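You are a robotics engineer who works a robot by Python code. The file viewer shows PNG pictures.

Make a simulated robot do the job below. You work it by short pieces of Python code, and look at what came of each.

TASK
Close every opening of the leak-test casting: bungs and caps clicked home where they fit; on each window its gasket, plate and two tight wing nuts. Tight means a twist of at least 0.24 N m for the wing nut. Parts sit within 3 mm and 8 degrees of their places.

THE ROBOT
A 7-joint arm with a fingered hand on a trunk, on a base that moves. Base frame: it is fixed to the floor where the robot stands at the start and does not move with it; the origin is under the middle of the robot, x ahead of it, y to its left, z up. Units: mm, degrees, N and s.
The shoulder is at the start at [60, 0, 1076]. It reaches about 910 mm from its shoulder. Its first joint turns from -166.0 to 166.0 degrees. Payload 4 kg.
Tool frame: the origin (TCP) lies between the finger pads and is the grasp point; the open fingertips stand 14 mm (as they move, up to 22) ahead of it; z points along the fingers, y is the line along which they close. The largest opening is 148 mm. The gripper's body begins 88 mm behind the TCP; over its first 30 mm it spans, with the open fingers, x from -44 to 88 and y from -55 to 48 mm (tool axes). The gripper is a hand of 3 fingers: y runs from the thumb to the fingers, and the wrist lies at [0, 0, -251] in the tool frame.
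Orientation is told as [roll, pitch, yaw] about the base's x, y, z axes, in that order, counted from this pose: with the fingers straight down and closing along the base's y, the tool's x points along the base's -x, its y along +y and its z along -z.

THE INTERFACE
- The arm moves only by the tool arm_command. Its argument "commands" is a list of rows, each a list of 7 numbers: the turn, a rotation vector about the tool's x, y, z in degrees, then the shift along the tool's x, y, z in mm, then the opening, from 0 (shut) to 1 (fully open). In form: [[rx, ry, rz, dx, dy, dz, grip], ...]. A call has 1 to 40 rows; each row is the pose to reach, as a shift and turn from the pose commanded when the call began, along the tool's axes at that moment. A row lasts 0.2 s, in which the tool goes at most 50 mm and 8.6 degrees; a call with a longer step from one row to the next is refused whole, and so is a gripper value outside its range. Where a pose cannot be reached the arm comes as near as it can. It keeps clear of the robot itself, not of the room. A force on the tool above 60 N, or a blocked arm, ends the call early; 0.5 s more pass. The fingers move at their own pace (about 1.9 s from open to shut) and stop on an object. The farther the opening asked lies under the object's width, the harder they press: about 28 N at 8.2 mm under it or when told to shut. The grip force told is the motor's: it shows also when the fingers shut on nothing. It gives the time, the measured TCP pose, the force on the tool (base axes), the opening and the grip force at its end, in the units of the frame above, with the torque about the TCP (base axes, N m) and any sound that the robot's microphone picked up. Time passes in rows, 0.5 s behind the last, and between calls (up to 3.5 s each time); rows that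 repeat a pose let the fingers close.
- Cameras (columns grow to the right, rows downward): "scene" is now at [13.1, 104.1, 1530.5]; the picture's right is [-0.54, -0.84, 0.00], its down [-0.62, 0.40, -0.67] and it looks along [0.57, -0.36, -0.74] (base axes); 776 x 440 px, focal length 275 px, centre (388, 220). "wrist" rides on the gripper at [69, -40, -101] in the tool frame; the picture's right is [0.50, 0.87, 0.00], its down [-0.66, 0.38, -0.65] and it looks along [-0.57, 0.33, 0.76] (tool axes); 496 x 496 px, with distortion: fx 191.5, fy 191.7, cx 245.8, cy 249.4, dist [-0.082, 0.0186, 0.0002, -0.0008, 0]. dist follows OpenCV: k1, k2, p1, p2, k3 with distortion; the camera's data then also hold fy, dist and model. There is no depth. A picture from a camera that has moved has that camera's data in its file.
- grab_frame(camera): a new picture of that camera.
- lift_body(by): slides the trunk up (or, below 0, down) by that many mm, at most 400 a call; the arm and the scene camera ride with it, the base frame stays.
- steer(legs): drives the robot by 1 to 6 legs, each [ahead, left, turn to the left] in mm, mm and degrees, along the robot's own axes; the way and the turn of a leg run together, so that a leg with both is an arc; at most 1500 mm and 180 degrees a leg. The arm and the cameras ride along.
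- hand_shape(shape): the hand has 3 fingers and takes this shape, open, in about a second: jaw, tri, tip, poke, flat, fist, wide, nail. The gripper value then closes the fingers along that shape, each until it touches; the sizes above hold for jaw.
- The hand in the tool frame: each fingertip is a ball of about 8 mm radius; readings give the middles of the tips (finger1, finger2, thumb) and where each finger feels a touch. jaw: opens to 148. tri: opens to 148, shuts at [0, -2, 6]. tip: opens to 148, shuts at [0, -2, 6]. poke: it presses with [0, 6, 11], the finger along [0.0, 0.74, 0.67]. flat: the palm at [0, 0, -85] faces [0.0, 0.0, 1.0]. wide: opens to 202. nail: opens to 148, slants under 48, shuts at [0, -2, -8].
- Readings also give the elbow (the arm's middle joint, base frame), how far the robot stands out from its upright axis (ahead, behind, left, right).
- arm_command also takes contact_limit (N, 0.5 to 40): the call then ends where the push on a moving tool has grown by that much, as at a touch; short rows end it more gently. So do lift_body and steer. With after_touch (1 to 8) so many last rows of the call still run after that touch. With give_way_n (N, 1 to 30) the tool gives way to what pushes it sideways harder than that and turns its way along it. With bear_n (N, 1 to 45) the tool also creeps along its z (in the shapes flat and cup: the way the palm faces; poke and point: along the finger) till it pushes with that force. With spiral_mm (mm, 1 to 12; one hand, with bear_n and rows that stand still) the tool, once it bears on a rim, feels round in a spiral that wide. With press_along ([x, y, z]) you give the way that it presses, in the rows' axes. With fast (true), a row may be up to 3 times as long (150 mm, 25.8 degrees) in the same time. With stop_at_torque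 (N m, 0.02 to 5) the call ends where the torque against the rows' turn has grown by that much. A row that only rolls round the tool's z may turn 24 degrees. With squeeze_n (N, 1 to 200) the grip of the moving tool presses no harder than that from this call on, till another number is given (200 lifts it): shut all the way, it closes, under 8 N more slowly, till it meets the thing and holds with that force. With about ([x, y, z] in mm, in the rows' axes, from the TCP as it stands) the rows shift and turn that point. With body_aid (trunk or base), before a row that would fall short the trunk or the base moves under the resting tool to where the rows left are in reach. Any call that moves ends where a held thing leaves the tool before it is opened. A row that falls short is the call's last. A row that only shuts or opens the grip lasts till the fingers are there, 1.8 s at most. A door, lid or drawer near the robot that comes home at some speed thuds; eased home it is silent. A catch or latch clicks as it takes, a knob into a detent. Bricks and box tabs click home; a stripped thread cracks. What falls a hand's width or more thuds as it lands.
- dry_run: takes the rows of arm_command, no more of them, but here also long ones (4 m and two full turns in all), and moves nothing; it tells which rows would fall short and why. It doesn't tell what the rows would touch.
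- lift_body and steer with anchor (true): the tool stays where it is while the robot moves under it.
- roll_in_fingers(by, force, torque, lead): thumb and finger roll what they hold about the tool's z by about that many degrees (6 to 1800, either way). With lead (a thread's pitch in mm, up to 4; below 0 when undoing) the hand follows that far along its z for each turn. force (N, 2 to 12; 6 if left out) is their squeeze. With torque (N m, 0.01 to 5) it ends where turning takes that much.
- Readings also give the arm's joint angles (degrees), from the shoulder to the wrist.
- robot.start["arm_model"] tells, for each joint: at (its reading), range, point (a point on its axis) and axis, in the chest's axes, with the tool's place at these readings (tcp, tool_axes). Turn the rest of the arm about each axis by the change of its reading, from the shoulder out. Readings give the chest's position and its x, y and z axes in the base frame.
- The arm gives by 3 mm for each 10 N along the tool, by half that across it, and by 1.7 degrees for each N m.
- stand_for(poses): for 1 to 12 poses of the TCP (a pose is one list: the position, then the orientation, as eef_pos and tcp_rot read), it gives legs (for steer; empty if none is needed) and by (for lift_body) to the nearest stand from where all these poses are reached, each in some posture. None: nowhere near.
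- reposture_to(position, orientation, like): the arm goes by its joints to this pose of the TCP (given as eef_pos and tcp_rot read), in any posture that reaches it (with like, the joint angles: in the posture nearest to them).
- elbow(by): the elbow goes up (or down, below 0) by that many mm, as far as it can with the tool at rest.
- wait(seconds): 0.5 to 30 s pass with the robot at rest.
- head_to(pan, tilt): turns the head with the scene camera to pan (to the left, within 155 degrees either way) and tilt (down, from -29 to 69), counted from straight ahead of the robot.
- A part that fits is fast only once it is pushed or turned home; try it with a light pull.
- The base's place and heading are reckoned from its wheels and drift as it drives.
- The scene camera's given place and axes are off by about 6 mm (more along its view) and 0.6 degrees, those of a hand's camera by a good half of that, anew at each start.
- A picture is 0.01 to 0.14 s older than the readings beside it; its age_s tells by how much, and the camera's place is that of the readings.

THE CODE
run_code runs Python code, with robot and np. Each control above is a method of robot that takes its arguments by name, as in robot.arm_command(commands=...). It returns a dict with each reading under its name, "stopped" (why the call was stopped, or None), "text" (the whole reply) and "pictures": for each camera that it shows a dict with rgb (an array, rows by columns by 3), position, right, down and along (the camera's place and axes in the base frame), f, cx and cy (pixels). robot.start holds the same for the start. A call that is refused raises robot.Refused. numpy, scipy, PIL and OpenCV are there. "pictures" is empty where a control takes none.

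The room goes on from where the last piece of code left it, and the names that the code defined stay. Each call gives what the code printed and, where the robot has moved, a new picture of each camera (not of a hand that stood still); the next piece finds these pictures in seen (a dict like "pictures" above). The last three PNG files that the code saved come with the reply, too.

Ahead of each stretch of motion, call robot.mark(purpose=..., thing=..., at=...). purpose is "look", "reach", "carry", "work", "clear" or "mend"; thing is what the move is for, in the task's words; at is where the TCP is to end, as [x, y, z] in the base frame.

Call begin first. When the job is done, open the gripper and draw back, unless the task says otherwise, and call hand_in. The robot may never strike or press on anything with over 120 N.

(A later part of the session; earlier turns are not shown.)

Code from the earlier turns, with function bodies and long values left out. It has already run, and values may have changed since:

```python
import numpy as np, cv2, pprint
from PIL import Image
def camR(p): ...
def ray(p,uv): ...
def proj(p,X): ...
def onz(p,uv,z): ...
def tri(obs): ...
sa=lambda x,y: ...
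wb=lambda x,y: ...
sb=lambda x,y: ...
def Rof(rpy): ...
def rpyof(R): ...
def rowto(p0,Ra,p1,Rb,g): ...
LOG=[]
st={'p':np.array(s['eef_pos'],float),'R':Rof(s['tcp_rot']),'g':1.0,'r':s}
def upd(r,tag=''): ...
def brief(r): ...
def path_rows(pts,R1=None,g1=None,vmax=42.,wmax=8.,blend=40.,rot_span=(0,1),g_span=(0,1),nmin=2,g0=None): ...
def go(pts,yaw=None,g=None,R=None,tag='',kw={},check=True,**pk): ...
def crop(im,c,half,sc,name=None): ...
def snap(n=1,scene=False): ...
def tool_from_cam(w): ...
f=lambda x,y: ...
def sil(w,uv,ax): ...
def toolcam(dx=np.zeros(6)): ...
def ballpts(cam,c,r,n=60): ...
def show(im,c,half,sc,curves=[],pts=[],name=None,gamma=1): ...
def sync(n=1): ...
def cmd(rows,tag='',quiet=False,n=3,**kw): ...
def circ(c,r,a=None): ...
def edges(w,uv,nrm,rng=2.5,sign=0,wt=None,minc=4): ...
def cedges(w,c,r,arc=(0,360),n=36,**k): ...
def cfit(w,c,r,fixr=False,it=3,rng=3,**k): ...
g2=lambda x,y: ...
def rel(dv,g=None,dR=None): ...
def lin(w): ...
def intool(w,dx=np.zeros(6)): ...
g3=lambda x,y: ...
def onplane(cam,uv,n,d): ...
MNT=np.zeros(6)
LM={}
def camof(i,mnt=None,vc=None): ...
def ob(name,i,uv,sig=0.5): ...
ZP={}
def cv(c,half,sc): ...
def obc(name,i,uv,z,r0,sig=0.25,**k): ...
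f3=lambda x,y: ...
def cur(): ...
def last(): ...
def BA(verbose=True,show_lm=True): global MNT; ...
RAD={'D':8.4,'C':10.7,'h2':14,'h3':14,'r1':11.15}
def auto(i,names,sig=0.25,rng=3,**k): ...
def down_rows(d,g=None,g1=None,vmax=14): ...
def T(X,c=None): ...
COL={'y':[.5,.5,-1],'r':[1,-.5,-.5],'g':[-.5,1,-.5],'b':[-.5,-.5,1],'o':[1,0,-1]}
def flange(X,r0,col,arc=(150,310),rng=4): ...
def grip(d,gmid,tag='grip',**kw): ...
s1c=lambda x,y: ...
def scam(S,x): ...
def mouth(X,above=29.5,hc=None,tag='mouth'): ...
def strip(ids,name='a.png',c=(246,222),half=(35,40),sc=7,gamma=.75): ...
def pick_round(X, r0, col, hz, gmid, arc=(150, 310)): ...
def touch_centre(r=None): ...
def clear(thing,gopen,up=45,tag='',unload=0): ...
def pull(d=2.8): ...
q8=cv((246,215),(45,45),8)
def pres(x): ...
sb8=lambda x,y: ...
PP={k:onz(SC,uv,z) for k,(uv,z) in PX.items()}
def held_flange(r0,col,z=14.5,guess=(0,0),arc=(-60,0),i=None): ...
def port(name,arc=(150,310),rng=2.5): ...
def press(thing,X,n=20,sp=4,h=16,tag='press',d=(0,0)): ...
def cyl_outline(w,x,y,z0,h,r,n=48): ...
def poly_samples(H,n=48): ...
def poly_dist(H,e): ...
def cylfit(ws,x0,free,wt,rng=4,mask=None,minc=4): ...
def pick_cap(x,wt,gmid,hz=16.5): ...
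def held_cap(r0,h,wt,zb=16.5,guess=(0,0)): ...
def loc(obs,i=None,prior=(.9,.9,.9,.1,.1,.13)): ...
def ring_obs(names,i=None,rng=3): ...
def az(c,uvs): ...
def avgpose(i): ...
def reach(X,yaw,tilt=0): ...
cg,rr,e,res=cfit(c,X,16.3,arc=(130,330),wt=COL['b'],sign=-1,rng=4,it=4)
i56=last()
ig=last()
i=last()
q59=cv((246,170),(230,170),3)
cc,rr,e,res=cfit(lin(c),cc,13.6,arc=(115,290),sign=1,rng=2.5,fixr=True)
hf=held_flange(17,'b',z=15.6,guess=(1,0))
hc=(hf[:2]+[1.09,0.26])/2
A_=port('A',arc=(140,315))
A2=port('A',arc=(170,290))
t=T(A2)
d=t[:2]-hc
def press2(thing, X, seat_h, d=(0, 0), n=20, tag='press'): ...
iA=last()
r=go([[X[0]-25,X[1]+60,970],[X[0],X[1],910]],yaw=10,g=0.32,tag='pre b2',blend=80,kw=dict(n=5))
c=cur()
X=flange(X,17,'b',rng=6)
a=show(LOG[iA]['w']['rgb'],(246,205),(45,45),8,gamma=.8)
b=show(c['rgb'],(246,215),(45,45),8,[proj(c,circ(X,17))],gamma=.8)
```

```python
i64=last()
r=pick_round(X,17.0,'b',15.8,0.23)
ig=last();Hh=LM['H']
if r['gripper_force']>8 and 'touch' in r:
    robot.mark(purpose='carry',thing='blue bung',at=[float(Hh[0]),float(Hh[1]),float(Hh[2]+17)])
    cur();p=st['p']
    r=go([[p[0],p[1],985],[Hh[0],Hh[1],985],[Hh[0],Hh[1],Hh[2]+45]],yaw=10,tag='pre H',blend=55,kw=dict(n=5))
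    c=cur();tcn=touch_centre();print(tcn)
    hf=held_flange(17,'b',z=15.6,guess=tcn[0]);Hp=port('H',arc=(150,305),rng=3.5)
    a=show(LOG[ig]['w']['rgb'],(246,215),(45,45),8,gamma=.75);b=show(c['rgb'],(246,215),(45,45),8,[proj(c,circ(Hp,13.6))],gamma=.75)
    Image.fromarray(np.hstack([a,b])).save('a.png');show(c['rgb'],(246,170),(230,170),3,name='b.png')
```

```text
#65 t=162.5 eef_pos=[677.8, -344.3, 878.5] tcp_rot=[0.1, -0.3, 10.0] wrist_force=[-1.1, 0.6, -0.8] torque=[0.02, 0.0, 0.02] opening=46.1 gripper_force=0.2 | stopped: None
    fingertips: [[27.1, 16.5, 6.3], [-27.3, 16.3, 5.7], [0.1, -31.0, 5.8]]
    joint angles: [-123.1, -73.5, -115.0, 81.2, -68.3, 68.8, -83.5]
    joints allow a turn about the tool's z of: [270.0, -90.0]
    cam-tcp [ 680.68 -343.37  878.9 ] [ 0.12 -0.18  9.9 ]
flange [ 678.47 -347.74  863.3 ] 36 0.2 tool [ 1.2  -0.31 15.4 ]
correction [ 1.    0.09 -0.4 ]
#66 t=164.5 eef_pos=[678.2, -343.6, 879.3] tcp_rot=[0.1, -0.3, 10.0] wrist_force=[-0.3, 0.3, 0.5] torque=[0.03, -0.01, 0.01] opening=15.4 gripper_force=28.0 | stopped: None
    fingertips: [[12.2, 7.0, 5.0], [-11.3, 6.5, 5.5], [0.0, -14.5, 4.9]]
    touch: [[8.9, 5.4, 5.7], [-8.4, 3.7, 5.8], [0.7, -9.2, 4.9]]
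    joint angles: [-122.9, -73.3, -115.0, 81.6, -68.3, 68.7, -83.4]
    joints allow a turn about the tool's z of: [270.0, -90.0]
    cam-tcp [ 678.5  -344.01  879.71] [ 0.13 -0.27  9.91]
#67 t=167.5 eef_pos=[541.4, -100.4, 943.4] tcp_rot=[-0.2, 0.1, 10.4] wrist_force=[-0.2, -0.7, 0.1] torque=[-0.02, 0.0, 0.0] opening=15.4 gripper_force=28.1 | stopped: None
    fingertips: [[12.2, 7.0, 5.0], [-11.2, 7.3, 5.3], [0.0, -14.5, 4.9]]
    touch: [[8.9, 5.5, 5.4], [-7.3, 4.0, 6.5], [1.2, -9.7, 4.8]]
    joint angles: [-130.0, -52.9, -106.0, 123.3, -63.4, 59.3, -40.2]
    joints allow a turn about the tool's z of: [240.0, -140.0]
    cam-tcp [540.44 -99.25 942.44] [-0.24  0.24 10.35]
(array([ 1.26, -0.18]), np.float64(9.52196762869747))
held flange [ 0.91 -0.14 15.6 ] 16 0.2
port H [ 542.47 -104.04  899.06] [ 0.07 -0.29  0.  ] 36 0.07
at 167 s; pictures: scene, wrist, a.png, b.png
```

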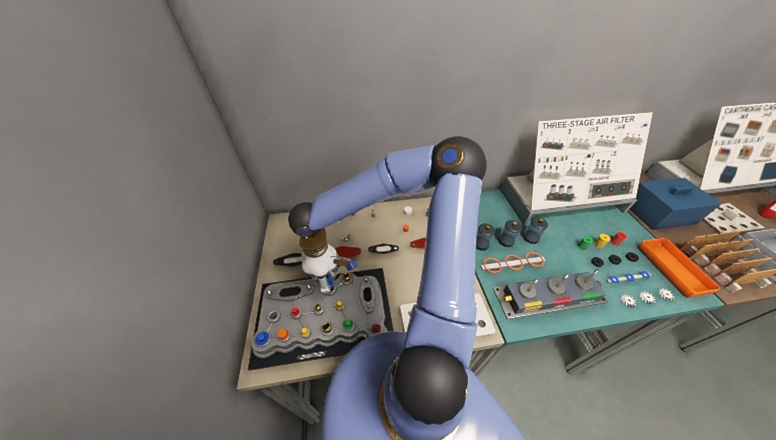

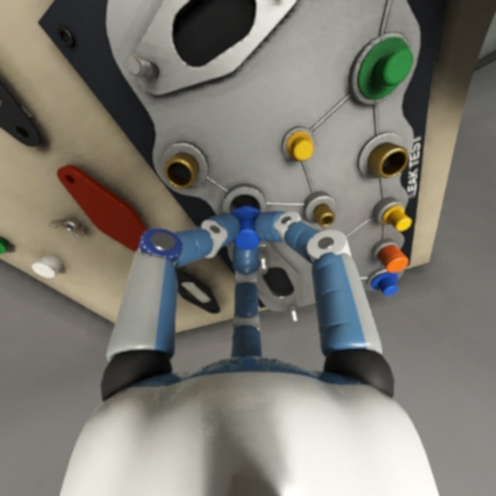

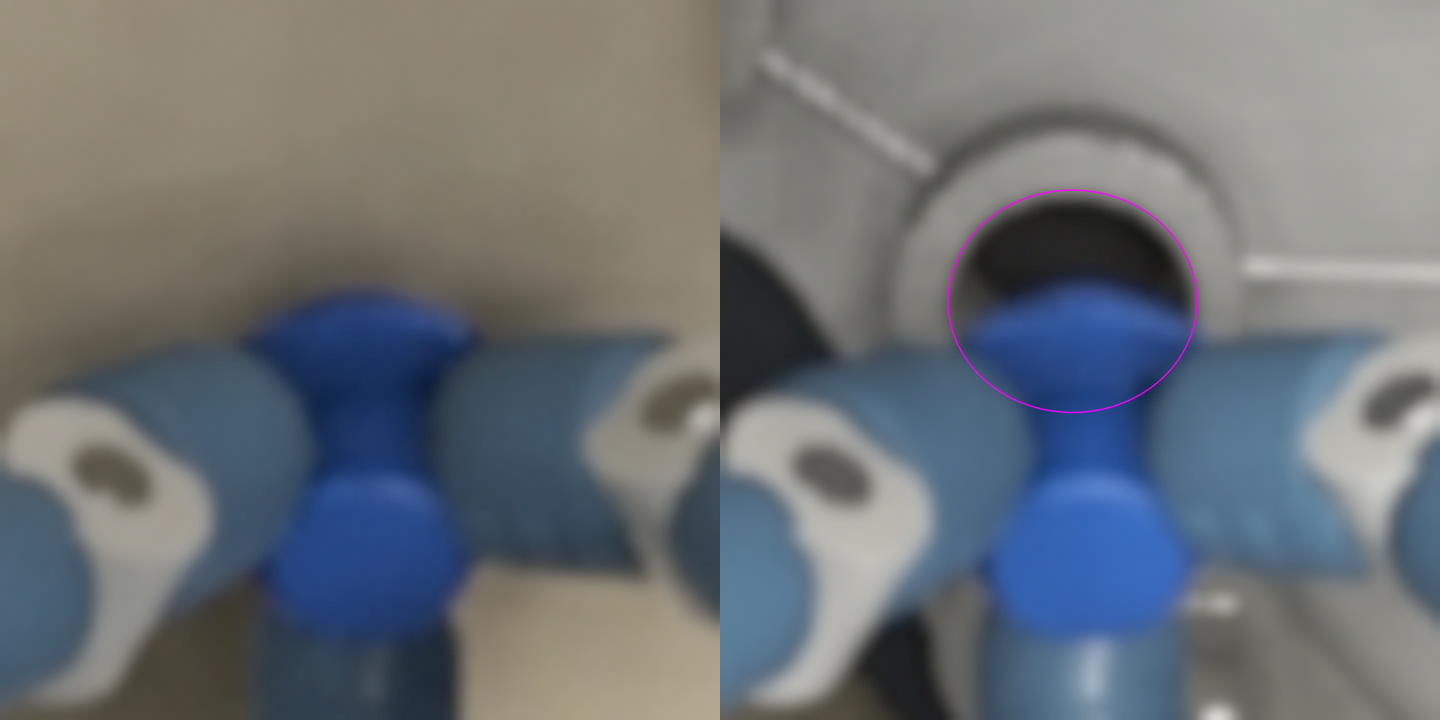

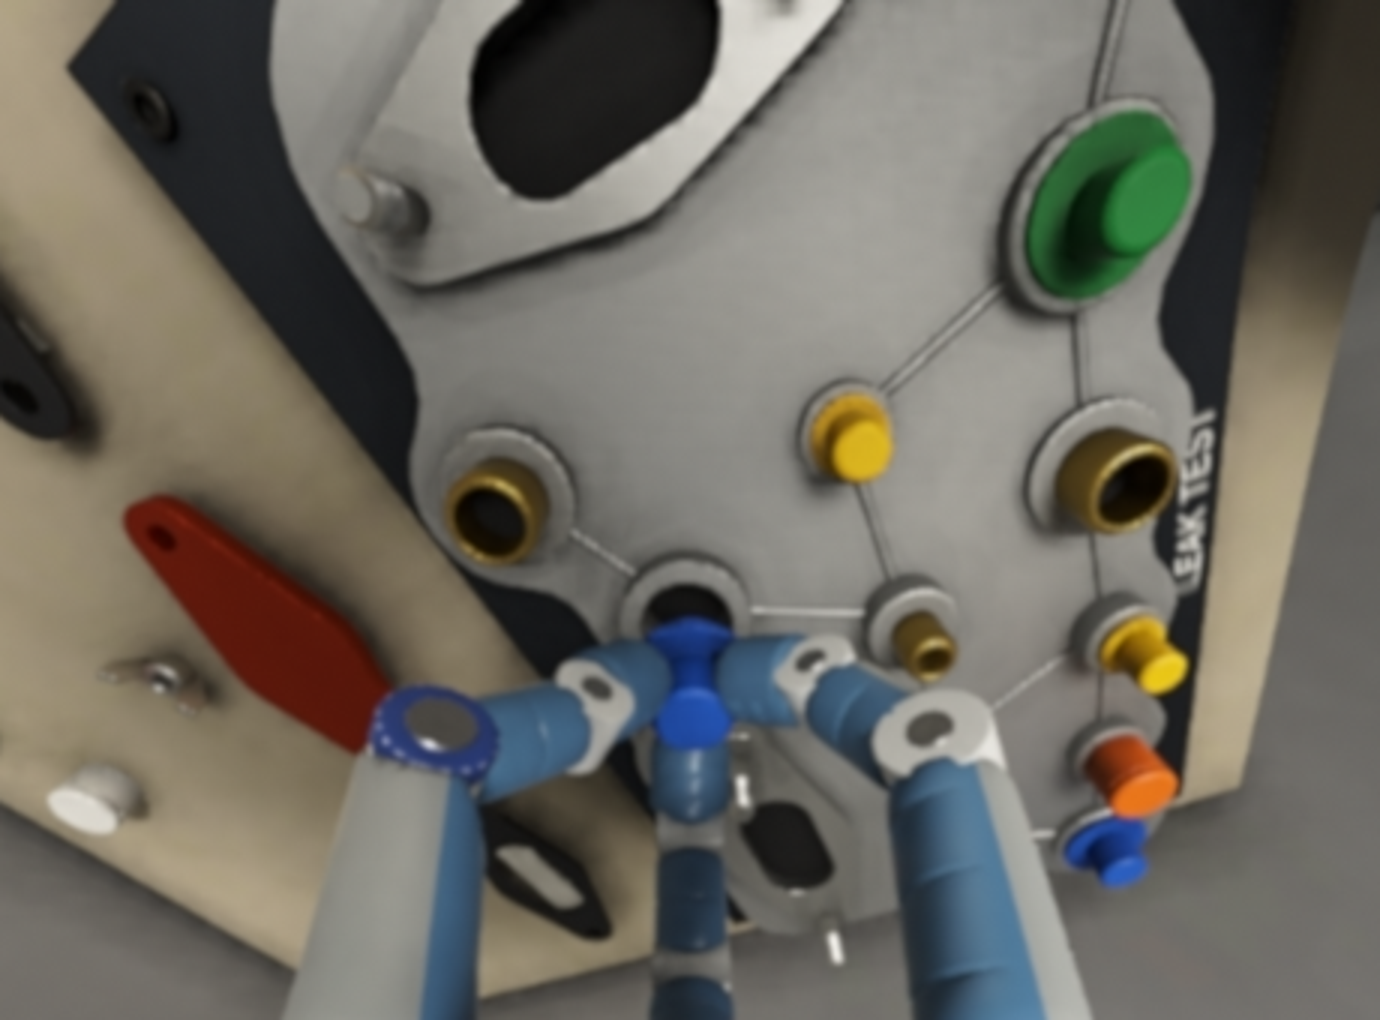

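```python
i67=last();q67=cv((246,170),(230,170),3)
for X_,uv,sg in ring_obs(['b','c','d']): ob([n for n in LM if LM[n] is X_][0],i67,uv,.25)
ob('H',i67,proj(cur(),Hp)[0],.35);ob('s3',i67,q67(356,196),.5);ob('mc2',i67,q67(68,68),.5);ob('s1',i67,q67(838,966),.7)
hc=(hf[:2]+tcn[0])/2
r=mouth(Hp,above=32.5,hc=hc)
H2=port('H',arc=(175,290));t=T(H2);d=t[:2]-hc;print('left over',d,t[2])
r=press('blue bung',H2,d=d if np.linalg.norm(d)>0.7 else (0,0),h=17)
if 'snap' in r['text']: r=pull(2.4)
strip(range(last()-2,last()+1))
```

```text
ring b [ 0.57 -0.54  0.  ] 8.21 36 0.08 True
 ring c [ 0.18 -0.35  0.  ] 4.23 36 0.15 True
 ring d [ 0.24 -0.04  0.  ] 8.31 36 0.06 True
shift [-0.93 -1.14 11.37]
#68 t=168.4 eef_pos=[541.5, -103.0, 931.8] tcp_rot=[-0.2, 0.1, 10.4] wrist_force=[0.4, 0.6, 0.3] torque=[0.0, -0.01, -0.01] opening=15.4 gripper_force=28.2 | stopped: None
    fingertips: [[13.0, 7.3, 5.6], [-11.2, 7.3, 5.3], [0.0, -14.5, 4.9]]
    touch: [[8.8, 4.5, 5.2], [-6.6, 3.9, 4.7], [1.2, -9.3, 4.5]]
    joint angles: [-130.6, -53.9, -107.7, 123.6, -65.2, 58.2, -39.4]
    joints allow a turn about the tool's z of: [240.0, -140.0]
    cam-tcp [ 541.68 -100.78  930.59] [-0.26  0.27 10.37]
port H [ 542.96 -104.16  899.06] [ 0.57 -0.41  0.  ] 36 0.07
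left over [-1.08  0.77] 32.13265296985728
#69 t=171.6 eef_pos=[541.2, -102.0, 916.2] tcp_rot=[0.5, 0.4, 10.4] wrist_force=[-3.6, -1.0, 1.2] torque=[0.01, 0.03, 0.01] opening=15.8 gripper_force=28.2 | stopped: stopped in row 10: it sank and bears again, or is held from two sides; the commanded pose is now the measured one
    mean force: [-0.57, -0.5, 5.23]
    fingertips: [[13.0, 7.3, 5.6], [-11.2, 7.3, 5.3], [0.0, -14.5, 4.9]]
    touch: [[9.3, 4.5, 4.9], [-7.2, 3.4, 5.4], [1.2, -10.0, 5.7]]
    joint angles: [-131.5, -55.6, -109.7, 123.4, -66.9, 56.9, -38.9]
    joints allow a turn about the tool's z of: [240.0, -140.0]
    the tool went since the first touch: [0.0, -0.4, -0.9]
    heard: snap
    stopped in row 10: it sank and bears again, or is held from two sides; the commanded pose is now the measured one
    cam-tcp [ 541.87 -100.25  916.07] [ 0.54  0.42 10.36]
#70 t=172.4 eef_pos=[541.2, -101.9, 916.4] tcp_rot=[0.6, 0.4, 10.4] wrist_force=[-2.4, -2.2, -5.4] torque=[0.04, 0.0, 0.05] opening=15.8 gripper_force=27.8 | stopped: None
    mean force: [-2.2, -1.77, -5.29]
    fingertips: [[13.0, 7.3, 5.6], [-11.3, 5.8, 5.2], [0.0, -14.5, 4.9]]
    touch: [[9.3, 4.8, 5.0], [-6.8, 3.6, 5.4], [0.7, -9.5, 4.8]]
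    joint angles: [-131.5, -55.5, -109.7, 123.5, -66.9, 56.9, -38.9]
    joints allow a turn about the tool's z of: [240.0, -140.0]
    cam-tcp [ 541.73 -100.19  916.28] [ 0.56  0.43 10.38]
at 172 s; pictures: scene, wrist, a.png
```

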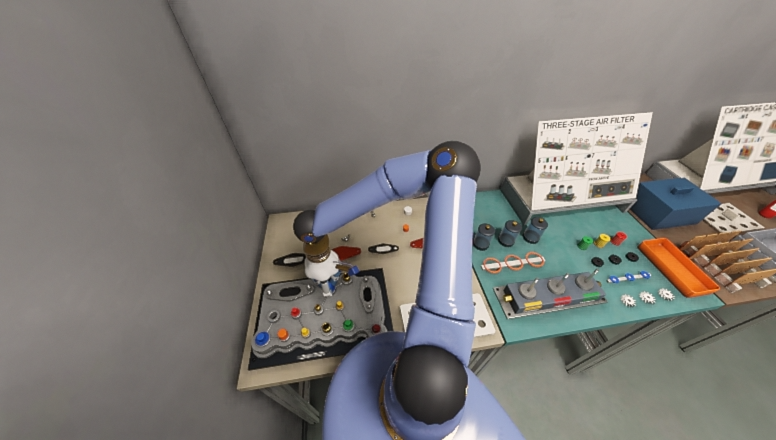

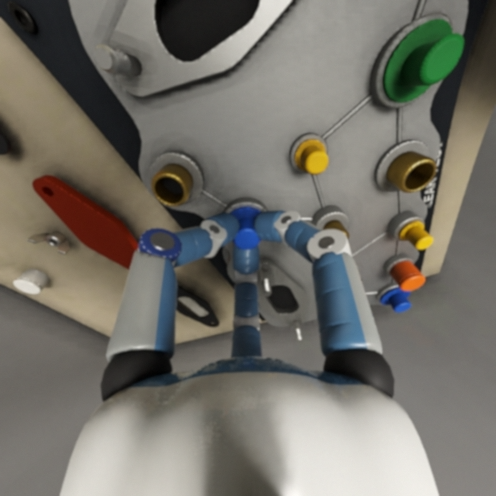

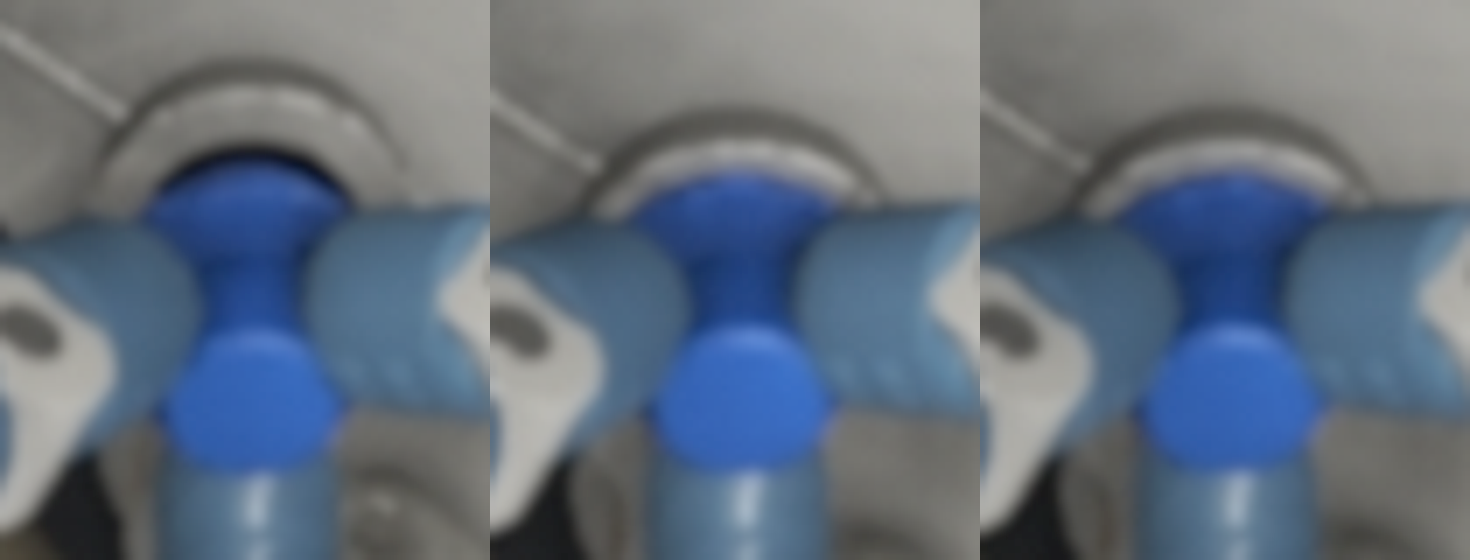

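```python
r=clear('blue bung',0.28,45,'H');iH=last()
w=camof(65);q64=cv((246,170),(250,170),3)
X=onz(camof(i64),q64(490,200),871.2);print(X,PP['or2'])
xo=cylfit([camof(i64)],[X[0],X[1],852,19.2,10.5],[0,1],COL['o'])
Xw=onz(camof(i64),q64(90,310),871.2);xw2=cylfit([camof(i64)],[Xw[0],Xw[1],852,19.2,14.5],[0,1,4],[1/3,1/3,1/3])
q56=q64;Xw=onz(camof(i56),q56(420,568),871.2);xw1=cylfit([camof(i56)],[Xw[0],Xw[1],852,19.2,14.5],[0,1,3,4],[0,0,1])
Xg2=cfit(camof(i56),onz(camof(i56),q56(190,362),863.3),13.7,fixr=True,arc=(150,330),wt=COL['g'],sign=-1,rng=4)[0];print('g2',Xg2,PP['g2'])
X=np.array([xo[0],xo[1],852])
robot.mark(purpose='reach',thing='orange cap',at=[float(X[0]),float(X[1]),868])
cur()
r=go([[X[0]-15,X[1]+55,965],[X[0],X[1],898]],yaw=10,g=0.3,tag='pre or2',blend=80,kw=dict(n=5))
c=cur();xo=cylfit([c],xo,[0,1],COL['o']);print(T([xo[0],xo[1],852]))
H=cyl_outline(c,*xo)
a=show(LOG[iH]['w']['rgb'],(246,205),(45,45),8,gamma=.8);b=show(c['rgb'],(246,215),(45,45),8,[np.vstack([H,H[:1]])],gamma=.8)
Image.fromarray(np.hstack([a,b])).save('a.png')
show(c['rgb'],(246,170),(250,170),3,name='b.png')
```

```text
#71 t=174.9 eef_pos=[543.0, -101.1, 962.8] tcp_rot=[0.6, 0.1, 10.3] wrist_force=[-0.8, 0.1, -0.4] torque=[-0.01, -0.01, -0.02] opening=43.6 gripper_force=0.0 | stopped: None
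    fingertips: [[25.0, 13.8, 5.2], [-25.2, 13.8, 5.6], [0.3, -27.1, 5.6]]
    joint angles: [-127.7, -51.9, -102.8, 122.4, -60.2, 61.1, -42.7]
    joints allow a turn about the tool's z of: [240.0, -140.0]
    cam-tcp [542.22 -99.92 962.57] [ 0.53  0.33 10.37]
[ 638.91 -448.9   871.2 ] [ 637.85 -445.01  861.  ]
cyl [ 639.68 -448.97  852.     19.2    10.5 ] 45 0.26
cyl [ 709.82 -507.33  852.     19.2    14.96] 36 0.16
cyl [ 818.09 -257.28  852.     19.75   14.65] 47 0.13
g2 [ 817.94 -321.64  863.3 ] [ 814.16 -317.11  863.  ]
#72 t=177.9 eef_pos=[640.6, -444.8, 899.5] tcp_rot=[0.2, 0.1, 10.5] wrist_force=[0.3, -0.1, -0.3] torque=[0.02, 0.0, 0.02] opening=42.4 gripper_force=0.1 | stopped: None
    fingertips: [[26.5, 15.1, 5.9], [-26.2, 15.3, 6.3], [0.0, -29.8, 6.7]]
    joint angles: [-113.2, -72.8, -113.8, 77.6, -66.9, 71.8, -97.3]
    joints allow a turn about the tool's z of: [280.0, -70.0]
    cam-tcp [ 639.84 -444.74  897.61] [ 0.15  0.08 10.42]
cyl [ 639.08 -449.37  852.     19.2    10.5 ] 42 0.27
[ 1.06 -1.32 46.55]
at 178 s; pictures: scene, wrist, a.png, b.png
```

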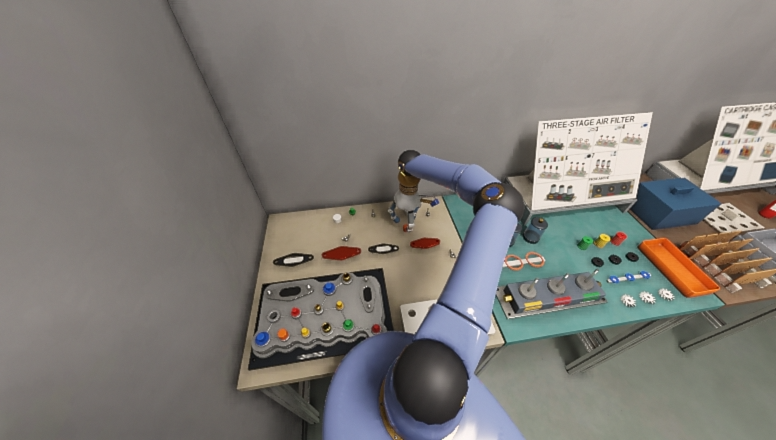

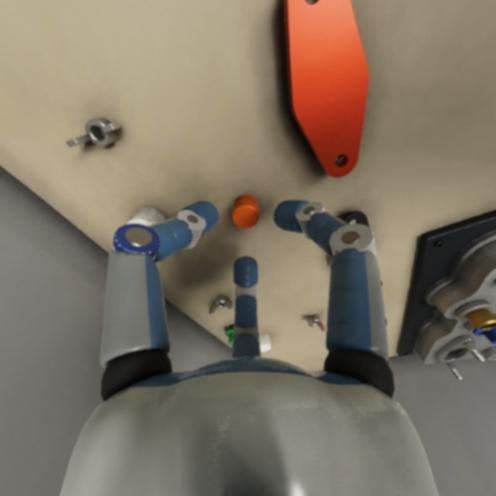

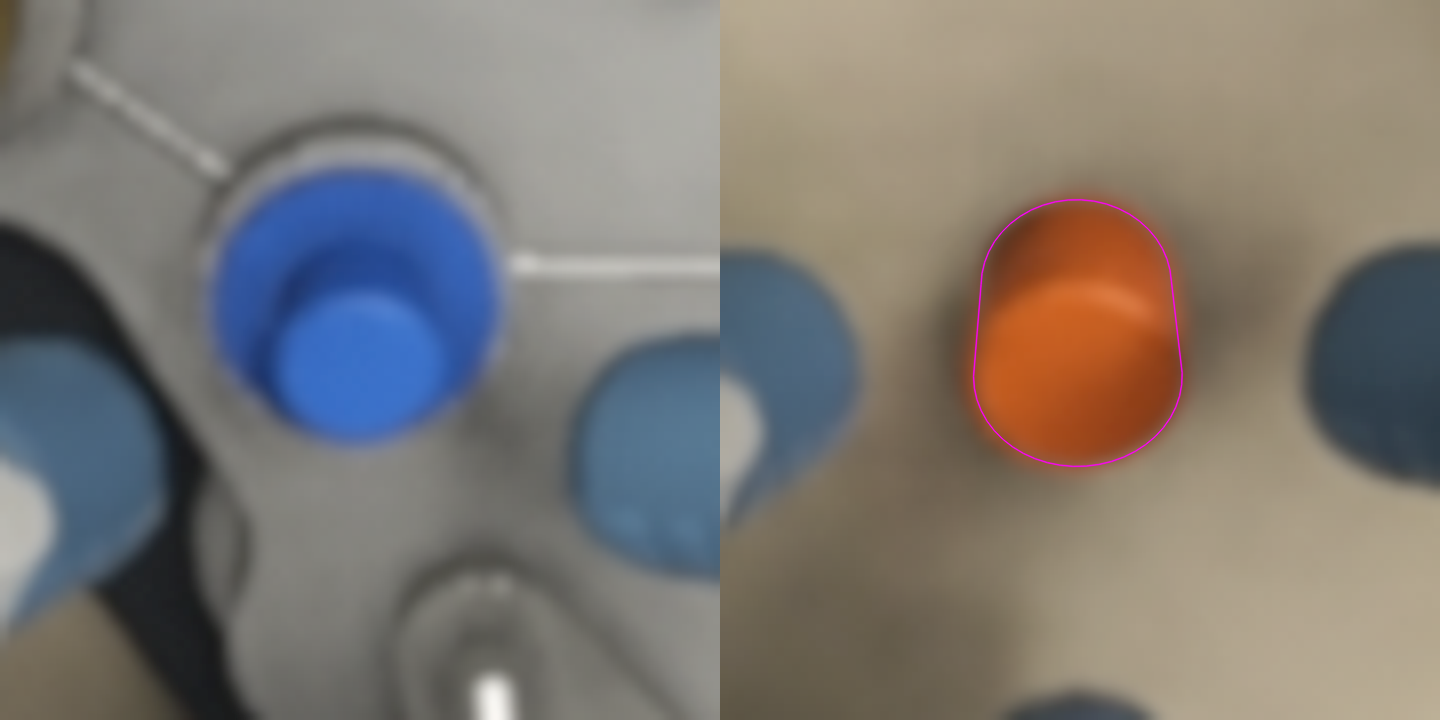

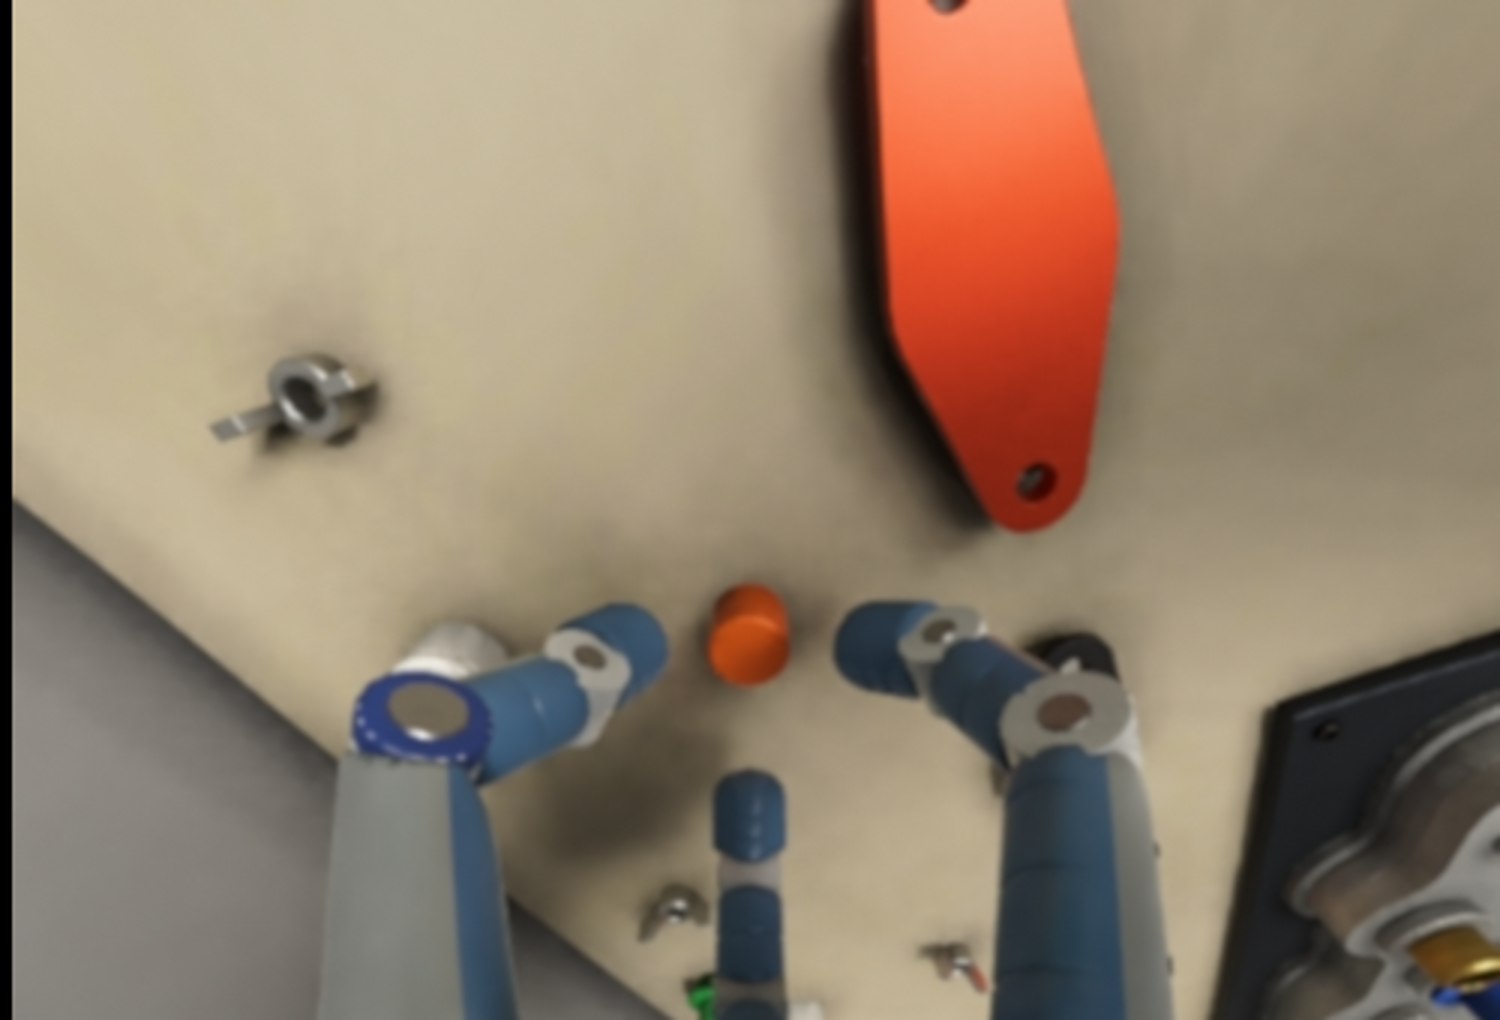

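```python
i72=last()
r=pick_cap(xo,COL['o'],0.23)
ig=last();Cc=LM['c']
if r['gripper_force']>8 and 'touch' in r:
    robot.mark(purpose='carry',thing='orange cap',at=[float(Cc[0]),float(Cc[1]),float(Cc[2])])
    cur();p=st['p']
    r=go([[p[0],p[1],985],[Cc[0],Cc[1],985],[Cc[0],Cc[1],Cc[2]+35]],yaw=10,tag='pre c',blend=50,kw=dict(n=5))
    c=cur();tcn=touch_centre();print(tcn)
    top,bot=held_cap(10.6,19.2,COL['o'],guess=tcn[0])
    o=ring_obs(['b','d']);loc(o);c=cur();w=toolcam(MNT);print(T(Cc))
    a=show(LOG[ig]['w']['rgb'],(246,215),(45,45),8,gamma=.75);b=show(c['rgb'],(246,215),(45,45),8,[proj(c,circ(Cc,6.5)),proj(c,circ(Cc-[0,0,16],6.5)),proj(w,circ(top,10.6)),proj(w,circ(bot,10.6))],gamma=.75)
    Image.fromarray(np.hstack([a,b])).save('a.png');show(c['rgb'],(246,170),(230,170),3,name='b.png')
```

```text
#73 t=179.2 eef_pos=[639.1, -447.4, 870.5] tcp_rot=[0.2, 0.1, 10.5] wrist_force=[0.4, -0.2, 0.6] torque=[0.0, 0.03, -0.03] opening=42.4 gripper_force=0.1 | stopped: None
    fingertips: [[26.5, 15.1, 5.9], [-26.2, 15.3, 6.3], [0.0, -29.8, 6.7]]
    joint angles: [-114.6, -73.6, -118.8, 77.3, -65.8, 67.3, -98.0]
    joints allow a turn about the tool's z of: [280.0, -70.0]
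    cam-tcp [ 638.46 -445.88  869.24] [ 0.09  0.1  10.49]
cyl [ 639.28 -448.62  852.     19.2    10.5 ] 46 0.44
correction [-1.18  1.46  1.37]
#74 t=180.7 eef_pos=[640.0, -445.4, 867.9] tcp_rot=[0.2, 0.1, 10.5] wrist_force=[0.5, 0.0, 0.4] torque=[0.0, 0.0, -0.04] opening=16.9 gripper_force=28.1 | stopped: None
    fingertips: [[12.8, 7.9, 4.6], [-13.8, 8.7, 4.8], [0.7, -15.1, 4.9]]
    touch: [[9.0, 5.0, 4.6], [-10.6, 5.6, 5.0], [-0.8, -10.1, 4.8]]
    joint angles: [-114.9, -73.8, -118.8, 77.2, -65.9, 67.2, -97.7]
    joints allow a turn about the tool's z of: [280.0, -70.0]
    cam-tcp [ 639.84 -444.9   867.42] [ 0.08  0.11 10.5 ]
#75 t=184.3 eef_pos=[497.2, -51.7, 949.9] tcp_rot=[-0.3, 0.2, 9.9] wrist_force=[-0.6, -0.8, -0.5] torque=[-0.01, -0.01, 0.02] opening=17.5 gripper_force=28.3 | stopped: None
    fingertips: [[12.2, 7.5, 5.2], [-14.5, 8.5, 5.1], [0.7, -15.1, 4.9]]
    touch: [[7.1, 5.0, 4.5], [-10.5, 4.7, 5.4], [-1.3, -9.4, 4.7]]
    joint angles: [-136.8, -43.6, -107.6, 130.0, -57.4, 51.6, -32.7]
    joints allow a turn about the tool's z of: [230.0, -150.0]
    cam-tcp [497.54 -52.03 949.48] [-0.28  0.27  9.97]
(array([-1.62,  0.44]), np.float64(9.844838744710316))
held top [-3.78  1.33 -2.7 ] 0.11 bottom [-1.9   0.59 16.5 ] 0.09
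 ring b [ 0.22 -1.08  0.  ] 8.32 36 0.07 True
 ring d [ 0.83 -1.72  0.  ] 8.42 35 0.1 True
loc [-0.21  1.34 -0.68  0.02  0.01  0.01] res [-0.   0.   0.4 -0. ]
[-0.3   0.94 31.3 ]
at 184 s; pictures: scene, wrist, a.png, b.png
```

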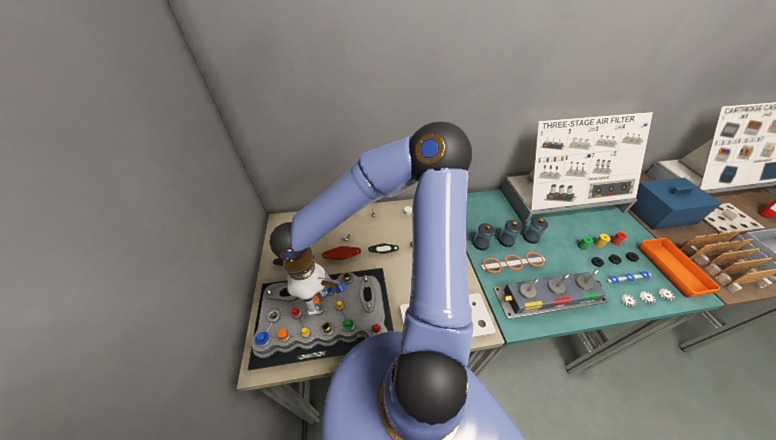

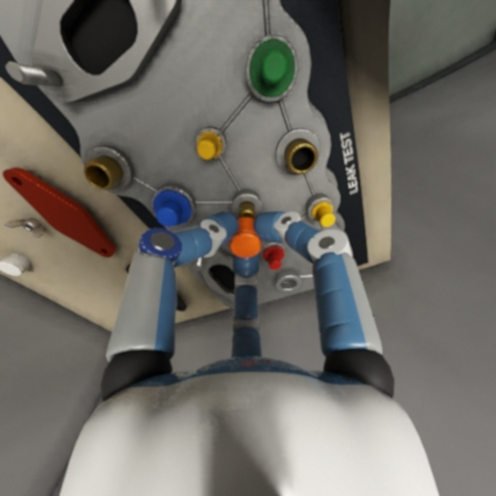

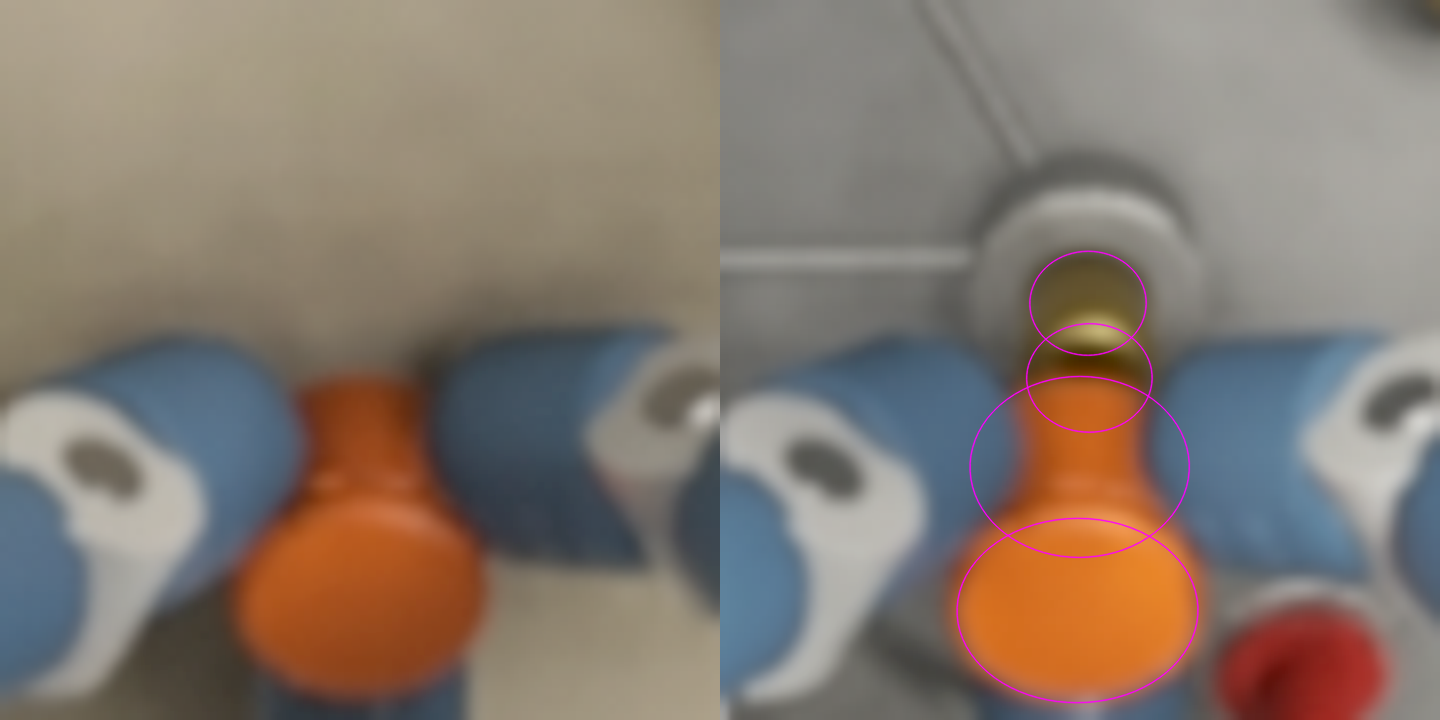

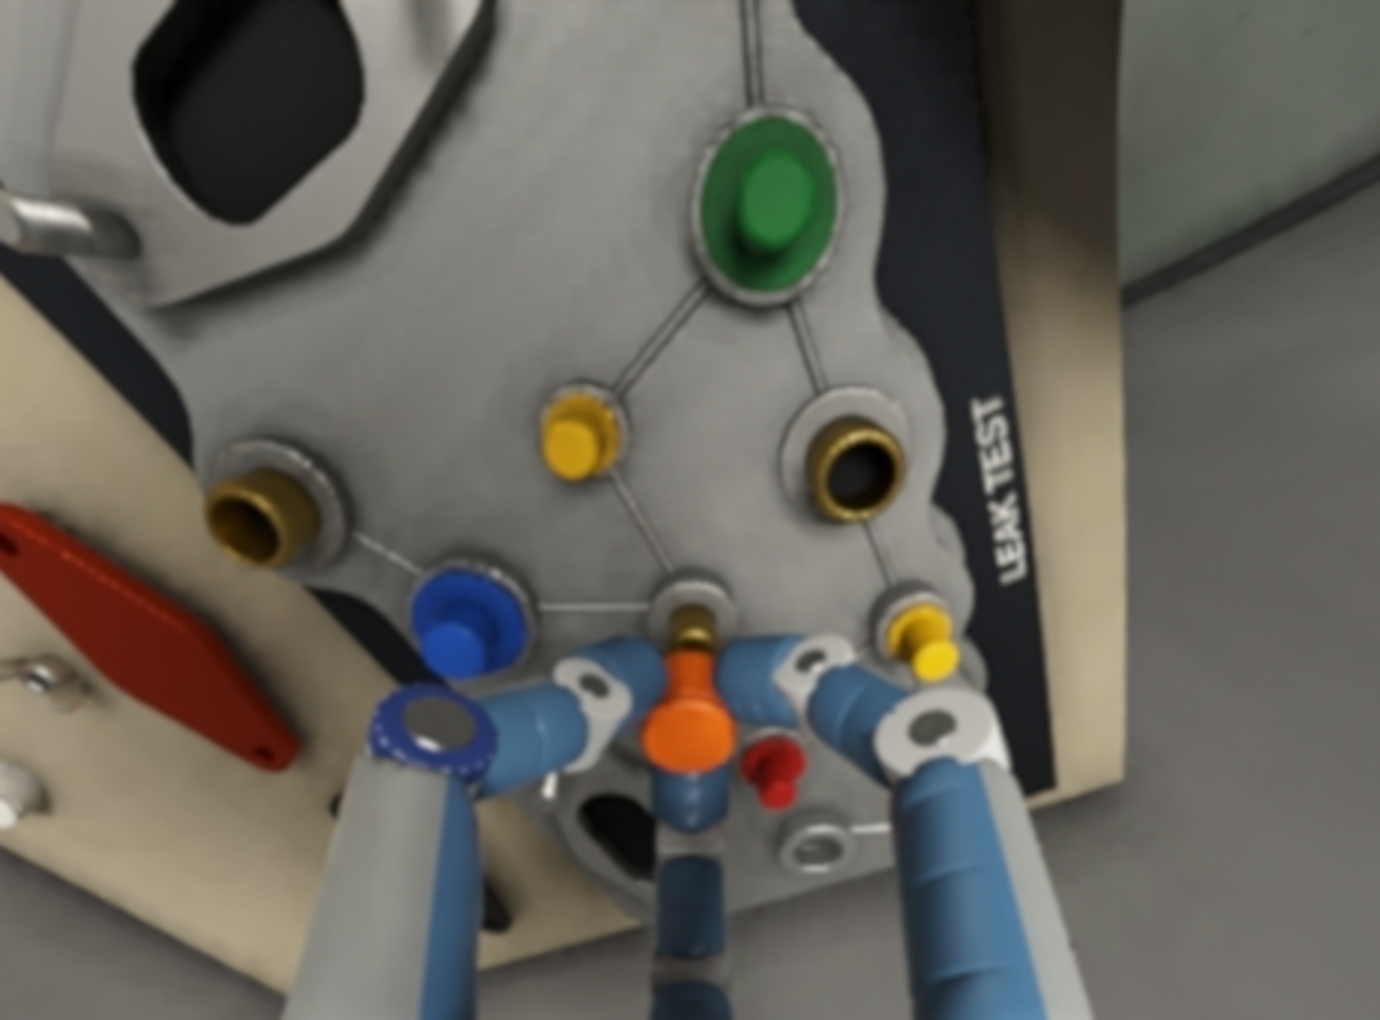

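```python
hc=np.array([-1.7,0.5])
r=mouth(LM['c'],above=20,hc=hc)
o=ring_obs(['b','d']);loc(o);t=T(LM['c']);d=t[:2]-hc;print('left over',d,t[2])
r=press2('orange cap',LM['c'],0.0,d=d if np.linalg.norm(d)>0.6 else (0,0))
strip(range(last()-2,last()+1))
```

```text
shift [ 1.4   0.44 11.3 ]
#76 t=185.2 eef_pos=[495.9, -50.1, 941.1] tcp_rot=[-0.3, 0.1, 9.9] wrist_force=[1.3, 0.4, -0.3] torque=[-0.01, -0.01, -0.02] opening=17.5 gripper_force=27.9 | stopped: None
    fingertips: [[12.2, 7.5, 5.2], [-14.5, 8.5, 5.1], [0.7, -15.1, 4.9]]
    touch: [[8.3, 5.4, 6.0], [-11.5, 4.8, 5.6], [-0.4, -10.2, 4.7]]
    joint angles: [-138.0, -44.2, -109.3, 130.5, -59.0, 50.5, -31.3]
    joints allow a turn about the tool's z of: [230.0, -150.0]
    cam-tcp [495.49 -49.86 939.75] [-0.21  0.17  9.98]
 ring b [ 0.37 -0.45  0.  ] 8.33 36 0.06 True
 ring d [ 0.9  -0.96  0.  ] 8.52 34 0.18 True
loc [-0.35  0.66 -0.55  0.02  0.01 -0.  ] res [ 0.  -0.   0.2 -0.1]
left over [-0.1  -1.12] 22.1723713546785
#77 t=187.3 eef_pos=[496.9, -50.8, 919.0] tcp_rot=[-0.3, 0.0, 10.1] wrist_force=[-1.1, -1.2, 3.7] torque=[-0.04, -0.02, -0.01] opening=17.7 gripper_force=28.0 | stopped: None
    fingertips: [[11.9, 7.0, 4.4], [-14.5, 8.5, 5.1], [0.7, -15.1, 4.9]]
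    touch: [[7.8, 4.9, 3.9], [-11.1, 5.4, 5.0], [-0.8, -9.7, 4.8]]
    joint angles: [-140.7, -46.2, -113.3, 130.9, -63.2, 48.3, -28.5]
    joints allow a turn about the tool's z of: [220.0, -150.0]
    cam-tcp [497.13 -49.83 917.12] [-0.24  0.01  9.92]
left to go 0.4
#78 t=188.9 eef_pos=[495.6, -51.0, 916.3] tcp_rot=[-0.3, -0.1, 10.1] wrist_force=[-1.4, -1.1, 18.8] torque=[-0.02, -0.02, -0.02] opening=19.2 gripper_force=27.7 | stopped: None
    mean force: [-1.82, -1.12, 15.89]
    fingertips: [[12.0, 6.7, 3.5], [-14.5, 8.5, 5.1], [0.7, -15.1, 4.9]]
    touch: [[8.1, 5.2, 3.7], [-11.3, 6.7, 4.7], [-0.8, -11.2, 5.0]]
    joint angles: [-141.1, -46.4, -113.9, 131.0, -64.0, 47.9, -27.9]
    joints allow a turn about the tool's z of: [220.0, -150.0]
    heard: snap
    cam-tcp [496.54 -51.32 916.09] [-0.3  -0.08 10.  ]
at 189 s; pictures: scene, wrist, a.png
```

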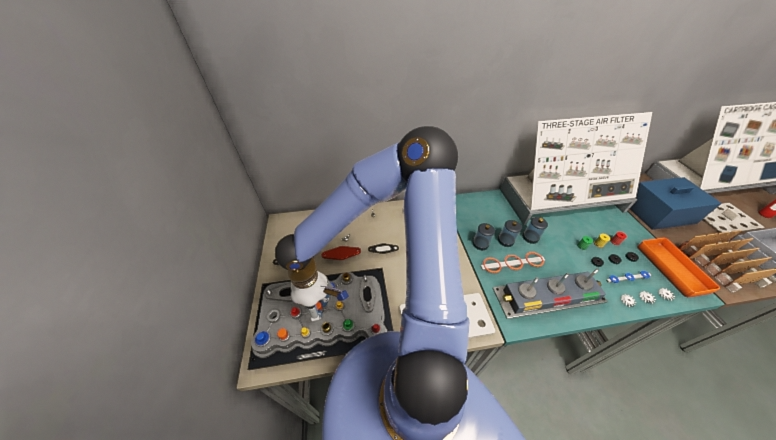

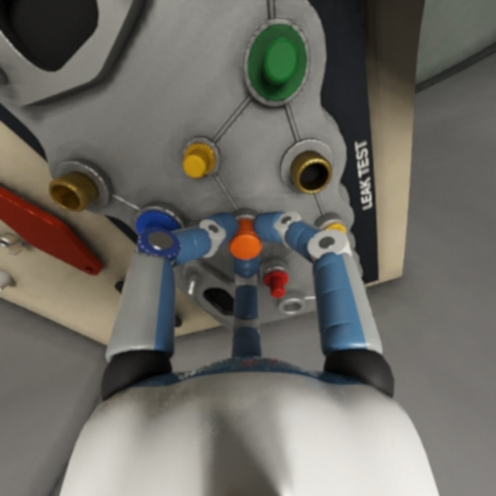

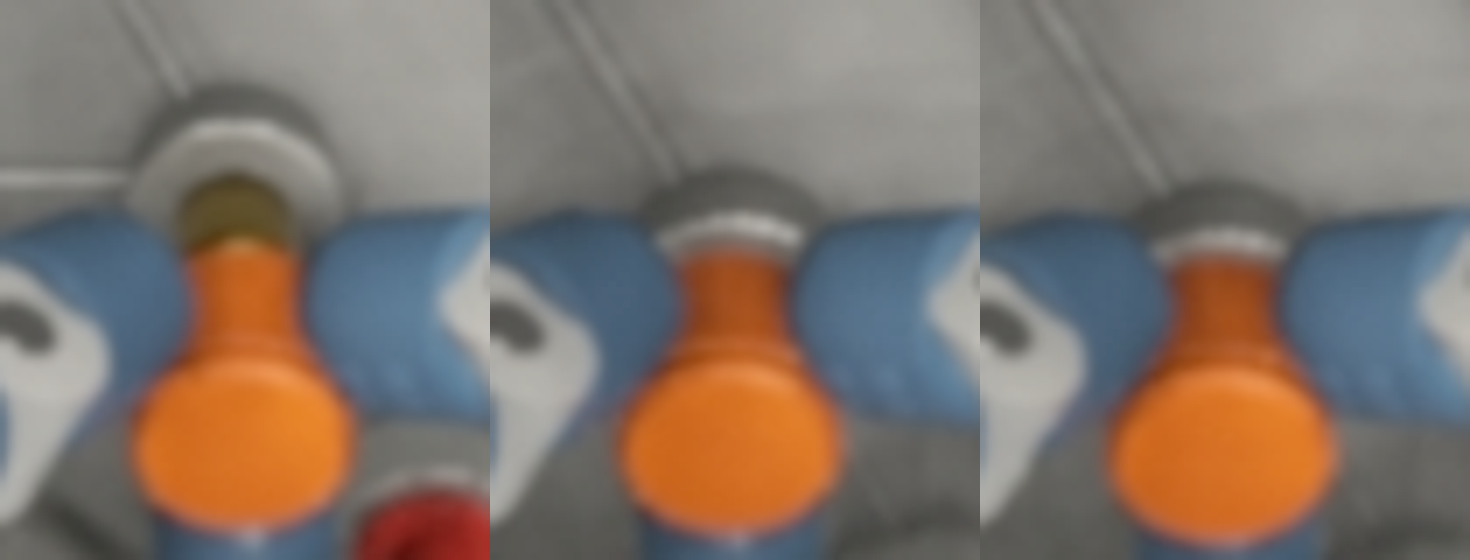

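```python
r=pull(8.0)
assert r['mean force'][2]<4
r=clear('orange cap',0.3,45,'c');ic=last()
X=np.array([xw2[0],xw2[1],852]);xw=np.array([xw2[0],xw2[1],852,19.5,14.8])
robot.mark(purpose='reach',thing='white cap',at=[float(X[0]),float(X[1]),868])
cur()
r=go([[X[0]-35,X[1]+60,965],[X[0],X[1],898]],yaw=10,g=0.35,tag='pre w2',blend=80,kw=dict(n=5))
c=cur();print(r['chest position']);WH=[0,0,1]
xw=cylfit([c],xw,[0,1],WH);print(T([xw[0],xw[1],852]))
H=cyl_outline(c,*xw)
a=show(LOG[ic]['w']['rgb'],(246,205),(45,45),8,gamma=.8);b=show(c['rgb'],(246,215),(45,45),8,[np.vstack([H,H[:1]])],gamma=.8)
Image.fromarray(np.hstack([a,b])).save('a.png')
show(c['rgb'],(246,170),(250,170),3,name='b.png')
```

```text
#79 t=189.8 eef_pos=[497.2, -51.1, 918.0] tcp_rot=[-0.2, 0.1, 9.9] wrist_force=[-1.6, -1.6, -1.8] torque=[0.04, -0.03, -0.02] opening=18.9 gripper_force=27.8 | stopped: None
    mean force: [-0.84, -0.37, -1.71]
    fingertips: [[12.0, 6.7, 3.5], [-14.5, 8.5, 5.1], [0.7, -15.1, 4.9]]
    touch: [[7.9, 5.4, 3.8], [-10.1, 6.2, 5.2], [-1.4, -9.7, 4.5]]
    joint angles: [-140.7, -46.3, -113.4, 131.0, -63.4, 48.2, -28.3]
    joints allow a turn about the tool's z of: [220.0, -150.0]
    cam-tcp [496.71 -49.07 917.74] [-0.32  0.03  9.93]
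#80 t=191.9 eef_pos=[497.3, -51.7, 964.3] tcp_rot=[-0.2, 0.2, 10.0] wrist_force=[0.5, -0.6, -0.7] torque=[0.06, 0.01, 0.0] opening=43.9 gripper_force=0.1 | stopped: None
    fingertips: [[26.2, 14.7, 5.6], [-26.0, 15.1, 6.0], [0.2, -29.9, 6.5]]
    joint angles: [-134.4, -42.5, -104.4, 129.8, -55.1, 53.3, -34.3]
    joints allow a turn about the tool's z of: [190.0, -150.0]
    cam-tcp [496.7  -52.32 964.06] [-0.2  -0.    9.96]
#81 t=195.5 eef_pos=[710.7, -501.6, 894.7] tcp_rot=[0.1, -0.1, 10.6] wrist_force=[0.5, 0.5, -0.4] torque=[0.03, 0.03, -0.01] opening=50.2 gripper_force=0.1 | stopped: None
    fingertips: [[29.4, 17.4, 5.9], [-28.8, 15.9, 5.9], [-0.5, -33.1, 5.9]]
    joint angles: [-130.8, -81.8, -118.0, 36.5, -62.2, 80.5, -117.8]
    joints allow a turn about the tool's z of: [290.0, -50.0]
    cam-tcp [ 711.38 -500.72  894.45] [ 0.04 -0.11 10.67]
[110.0, -141.2, 1150.2]
cyl [ 708.4  -507.81  852.     19.5    14.8 ] 41 0.12
[ 2.71 -2.66 42.57]
at 196 s; pictures: scene, wrist, a.png, b.png
```

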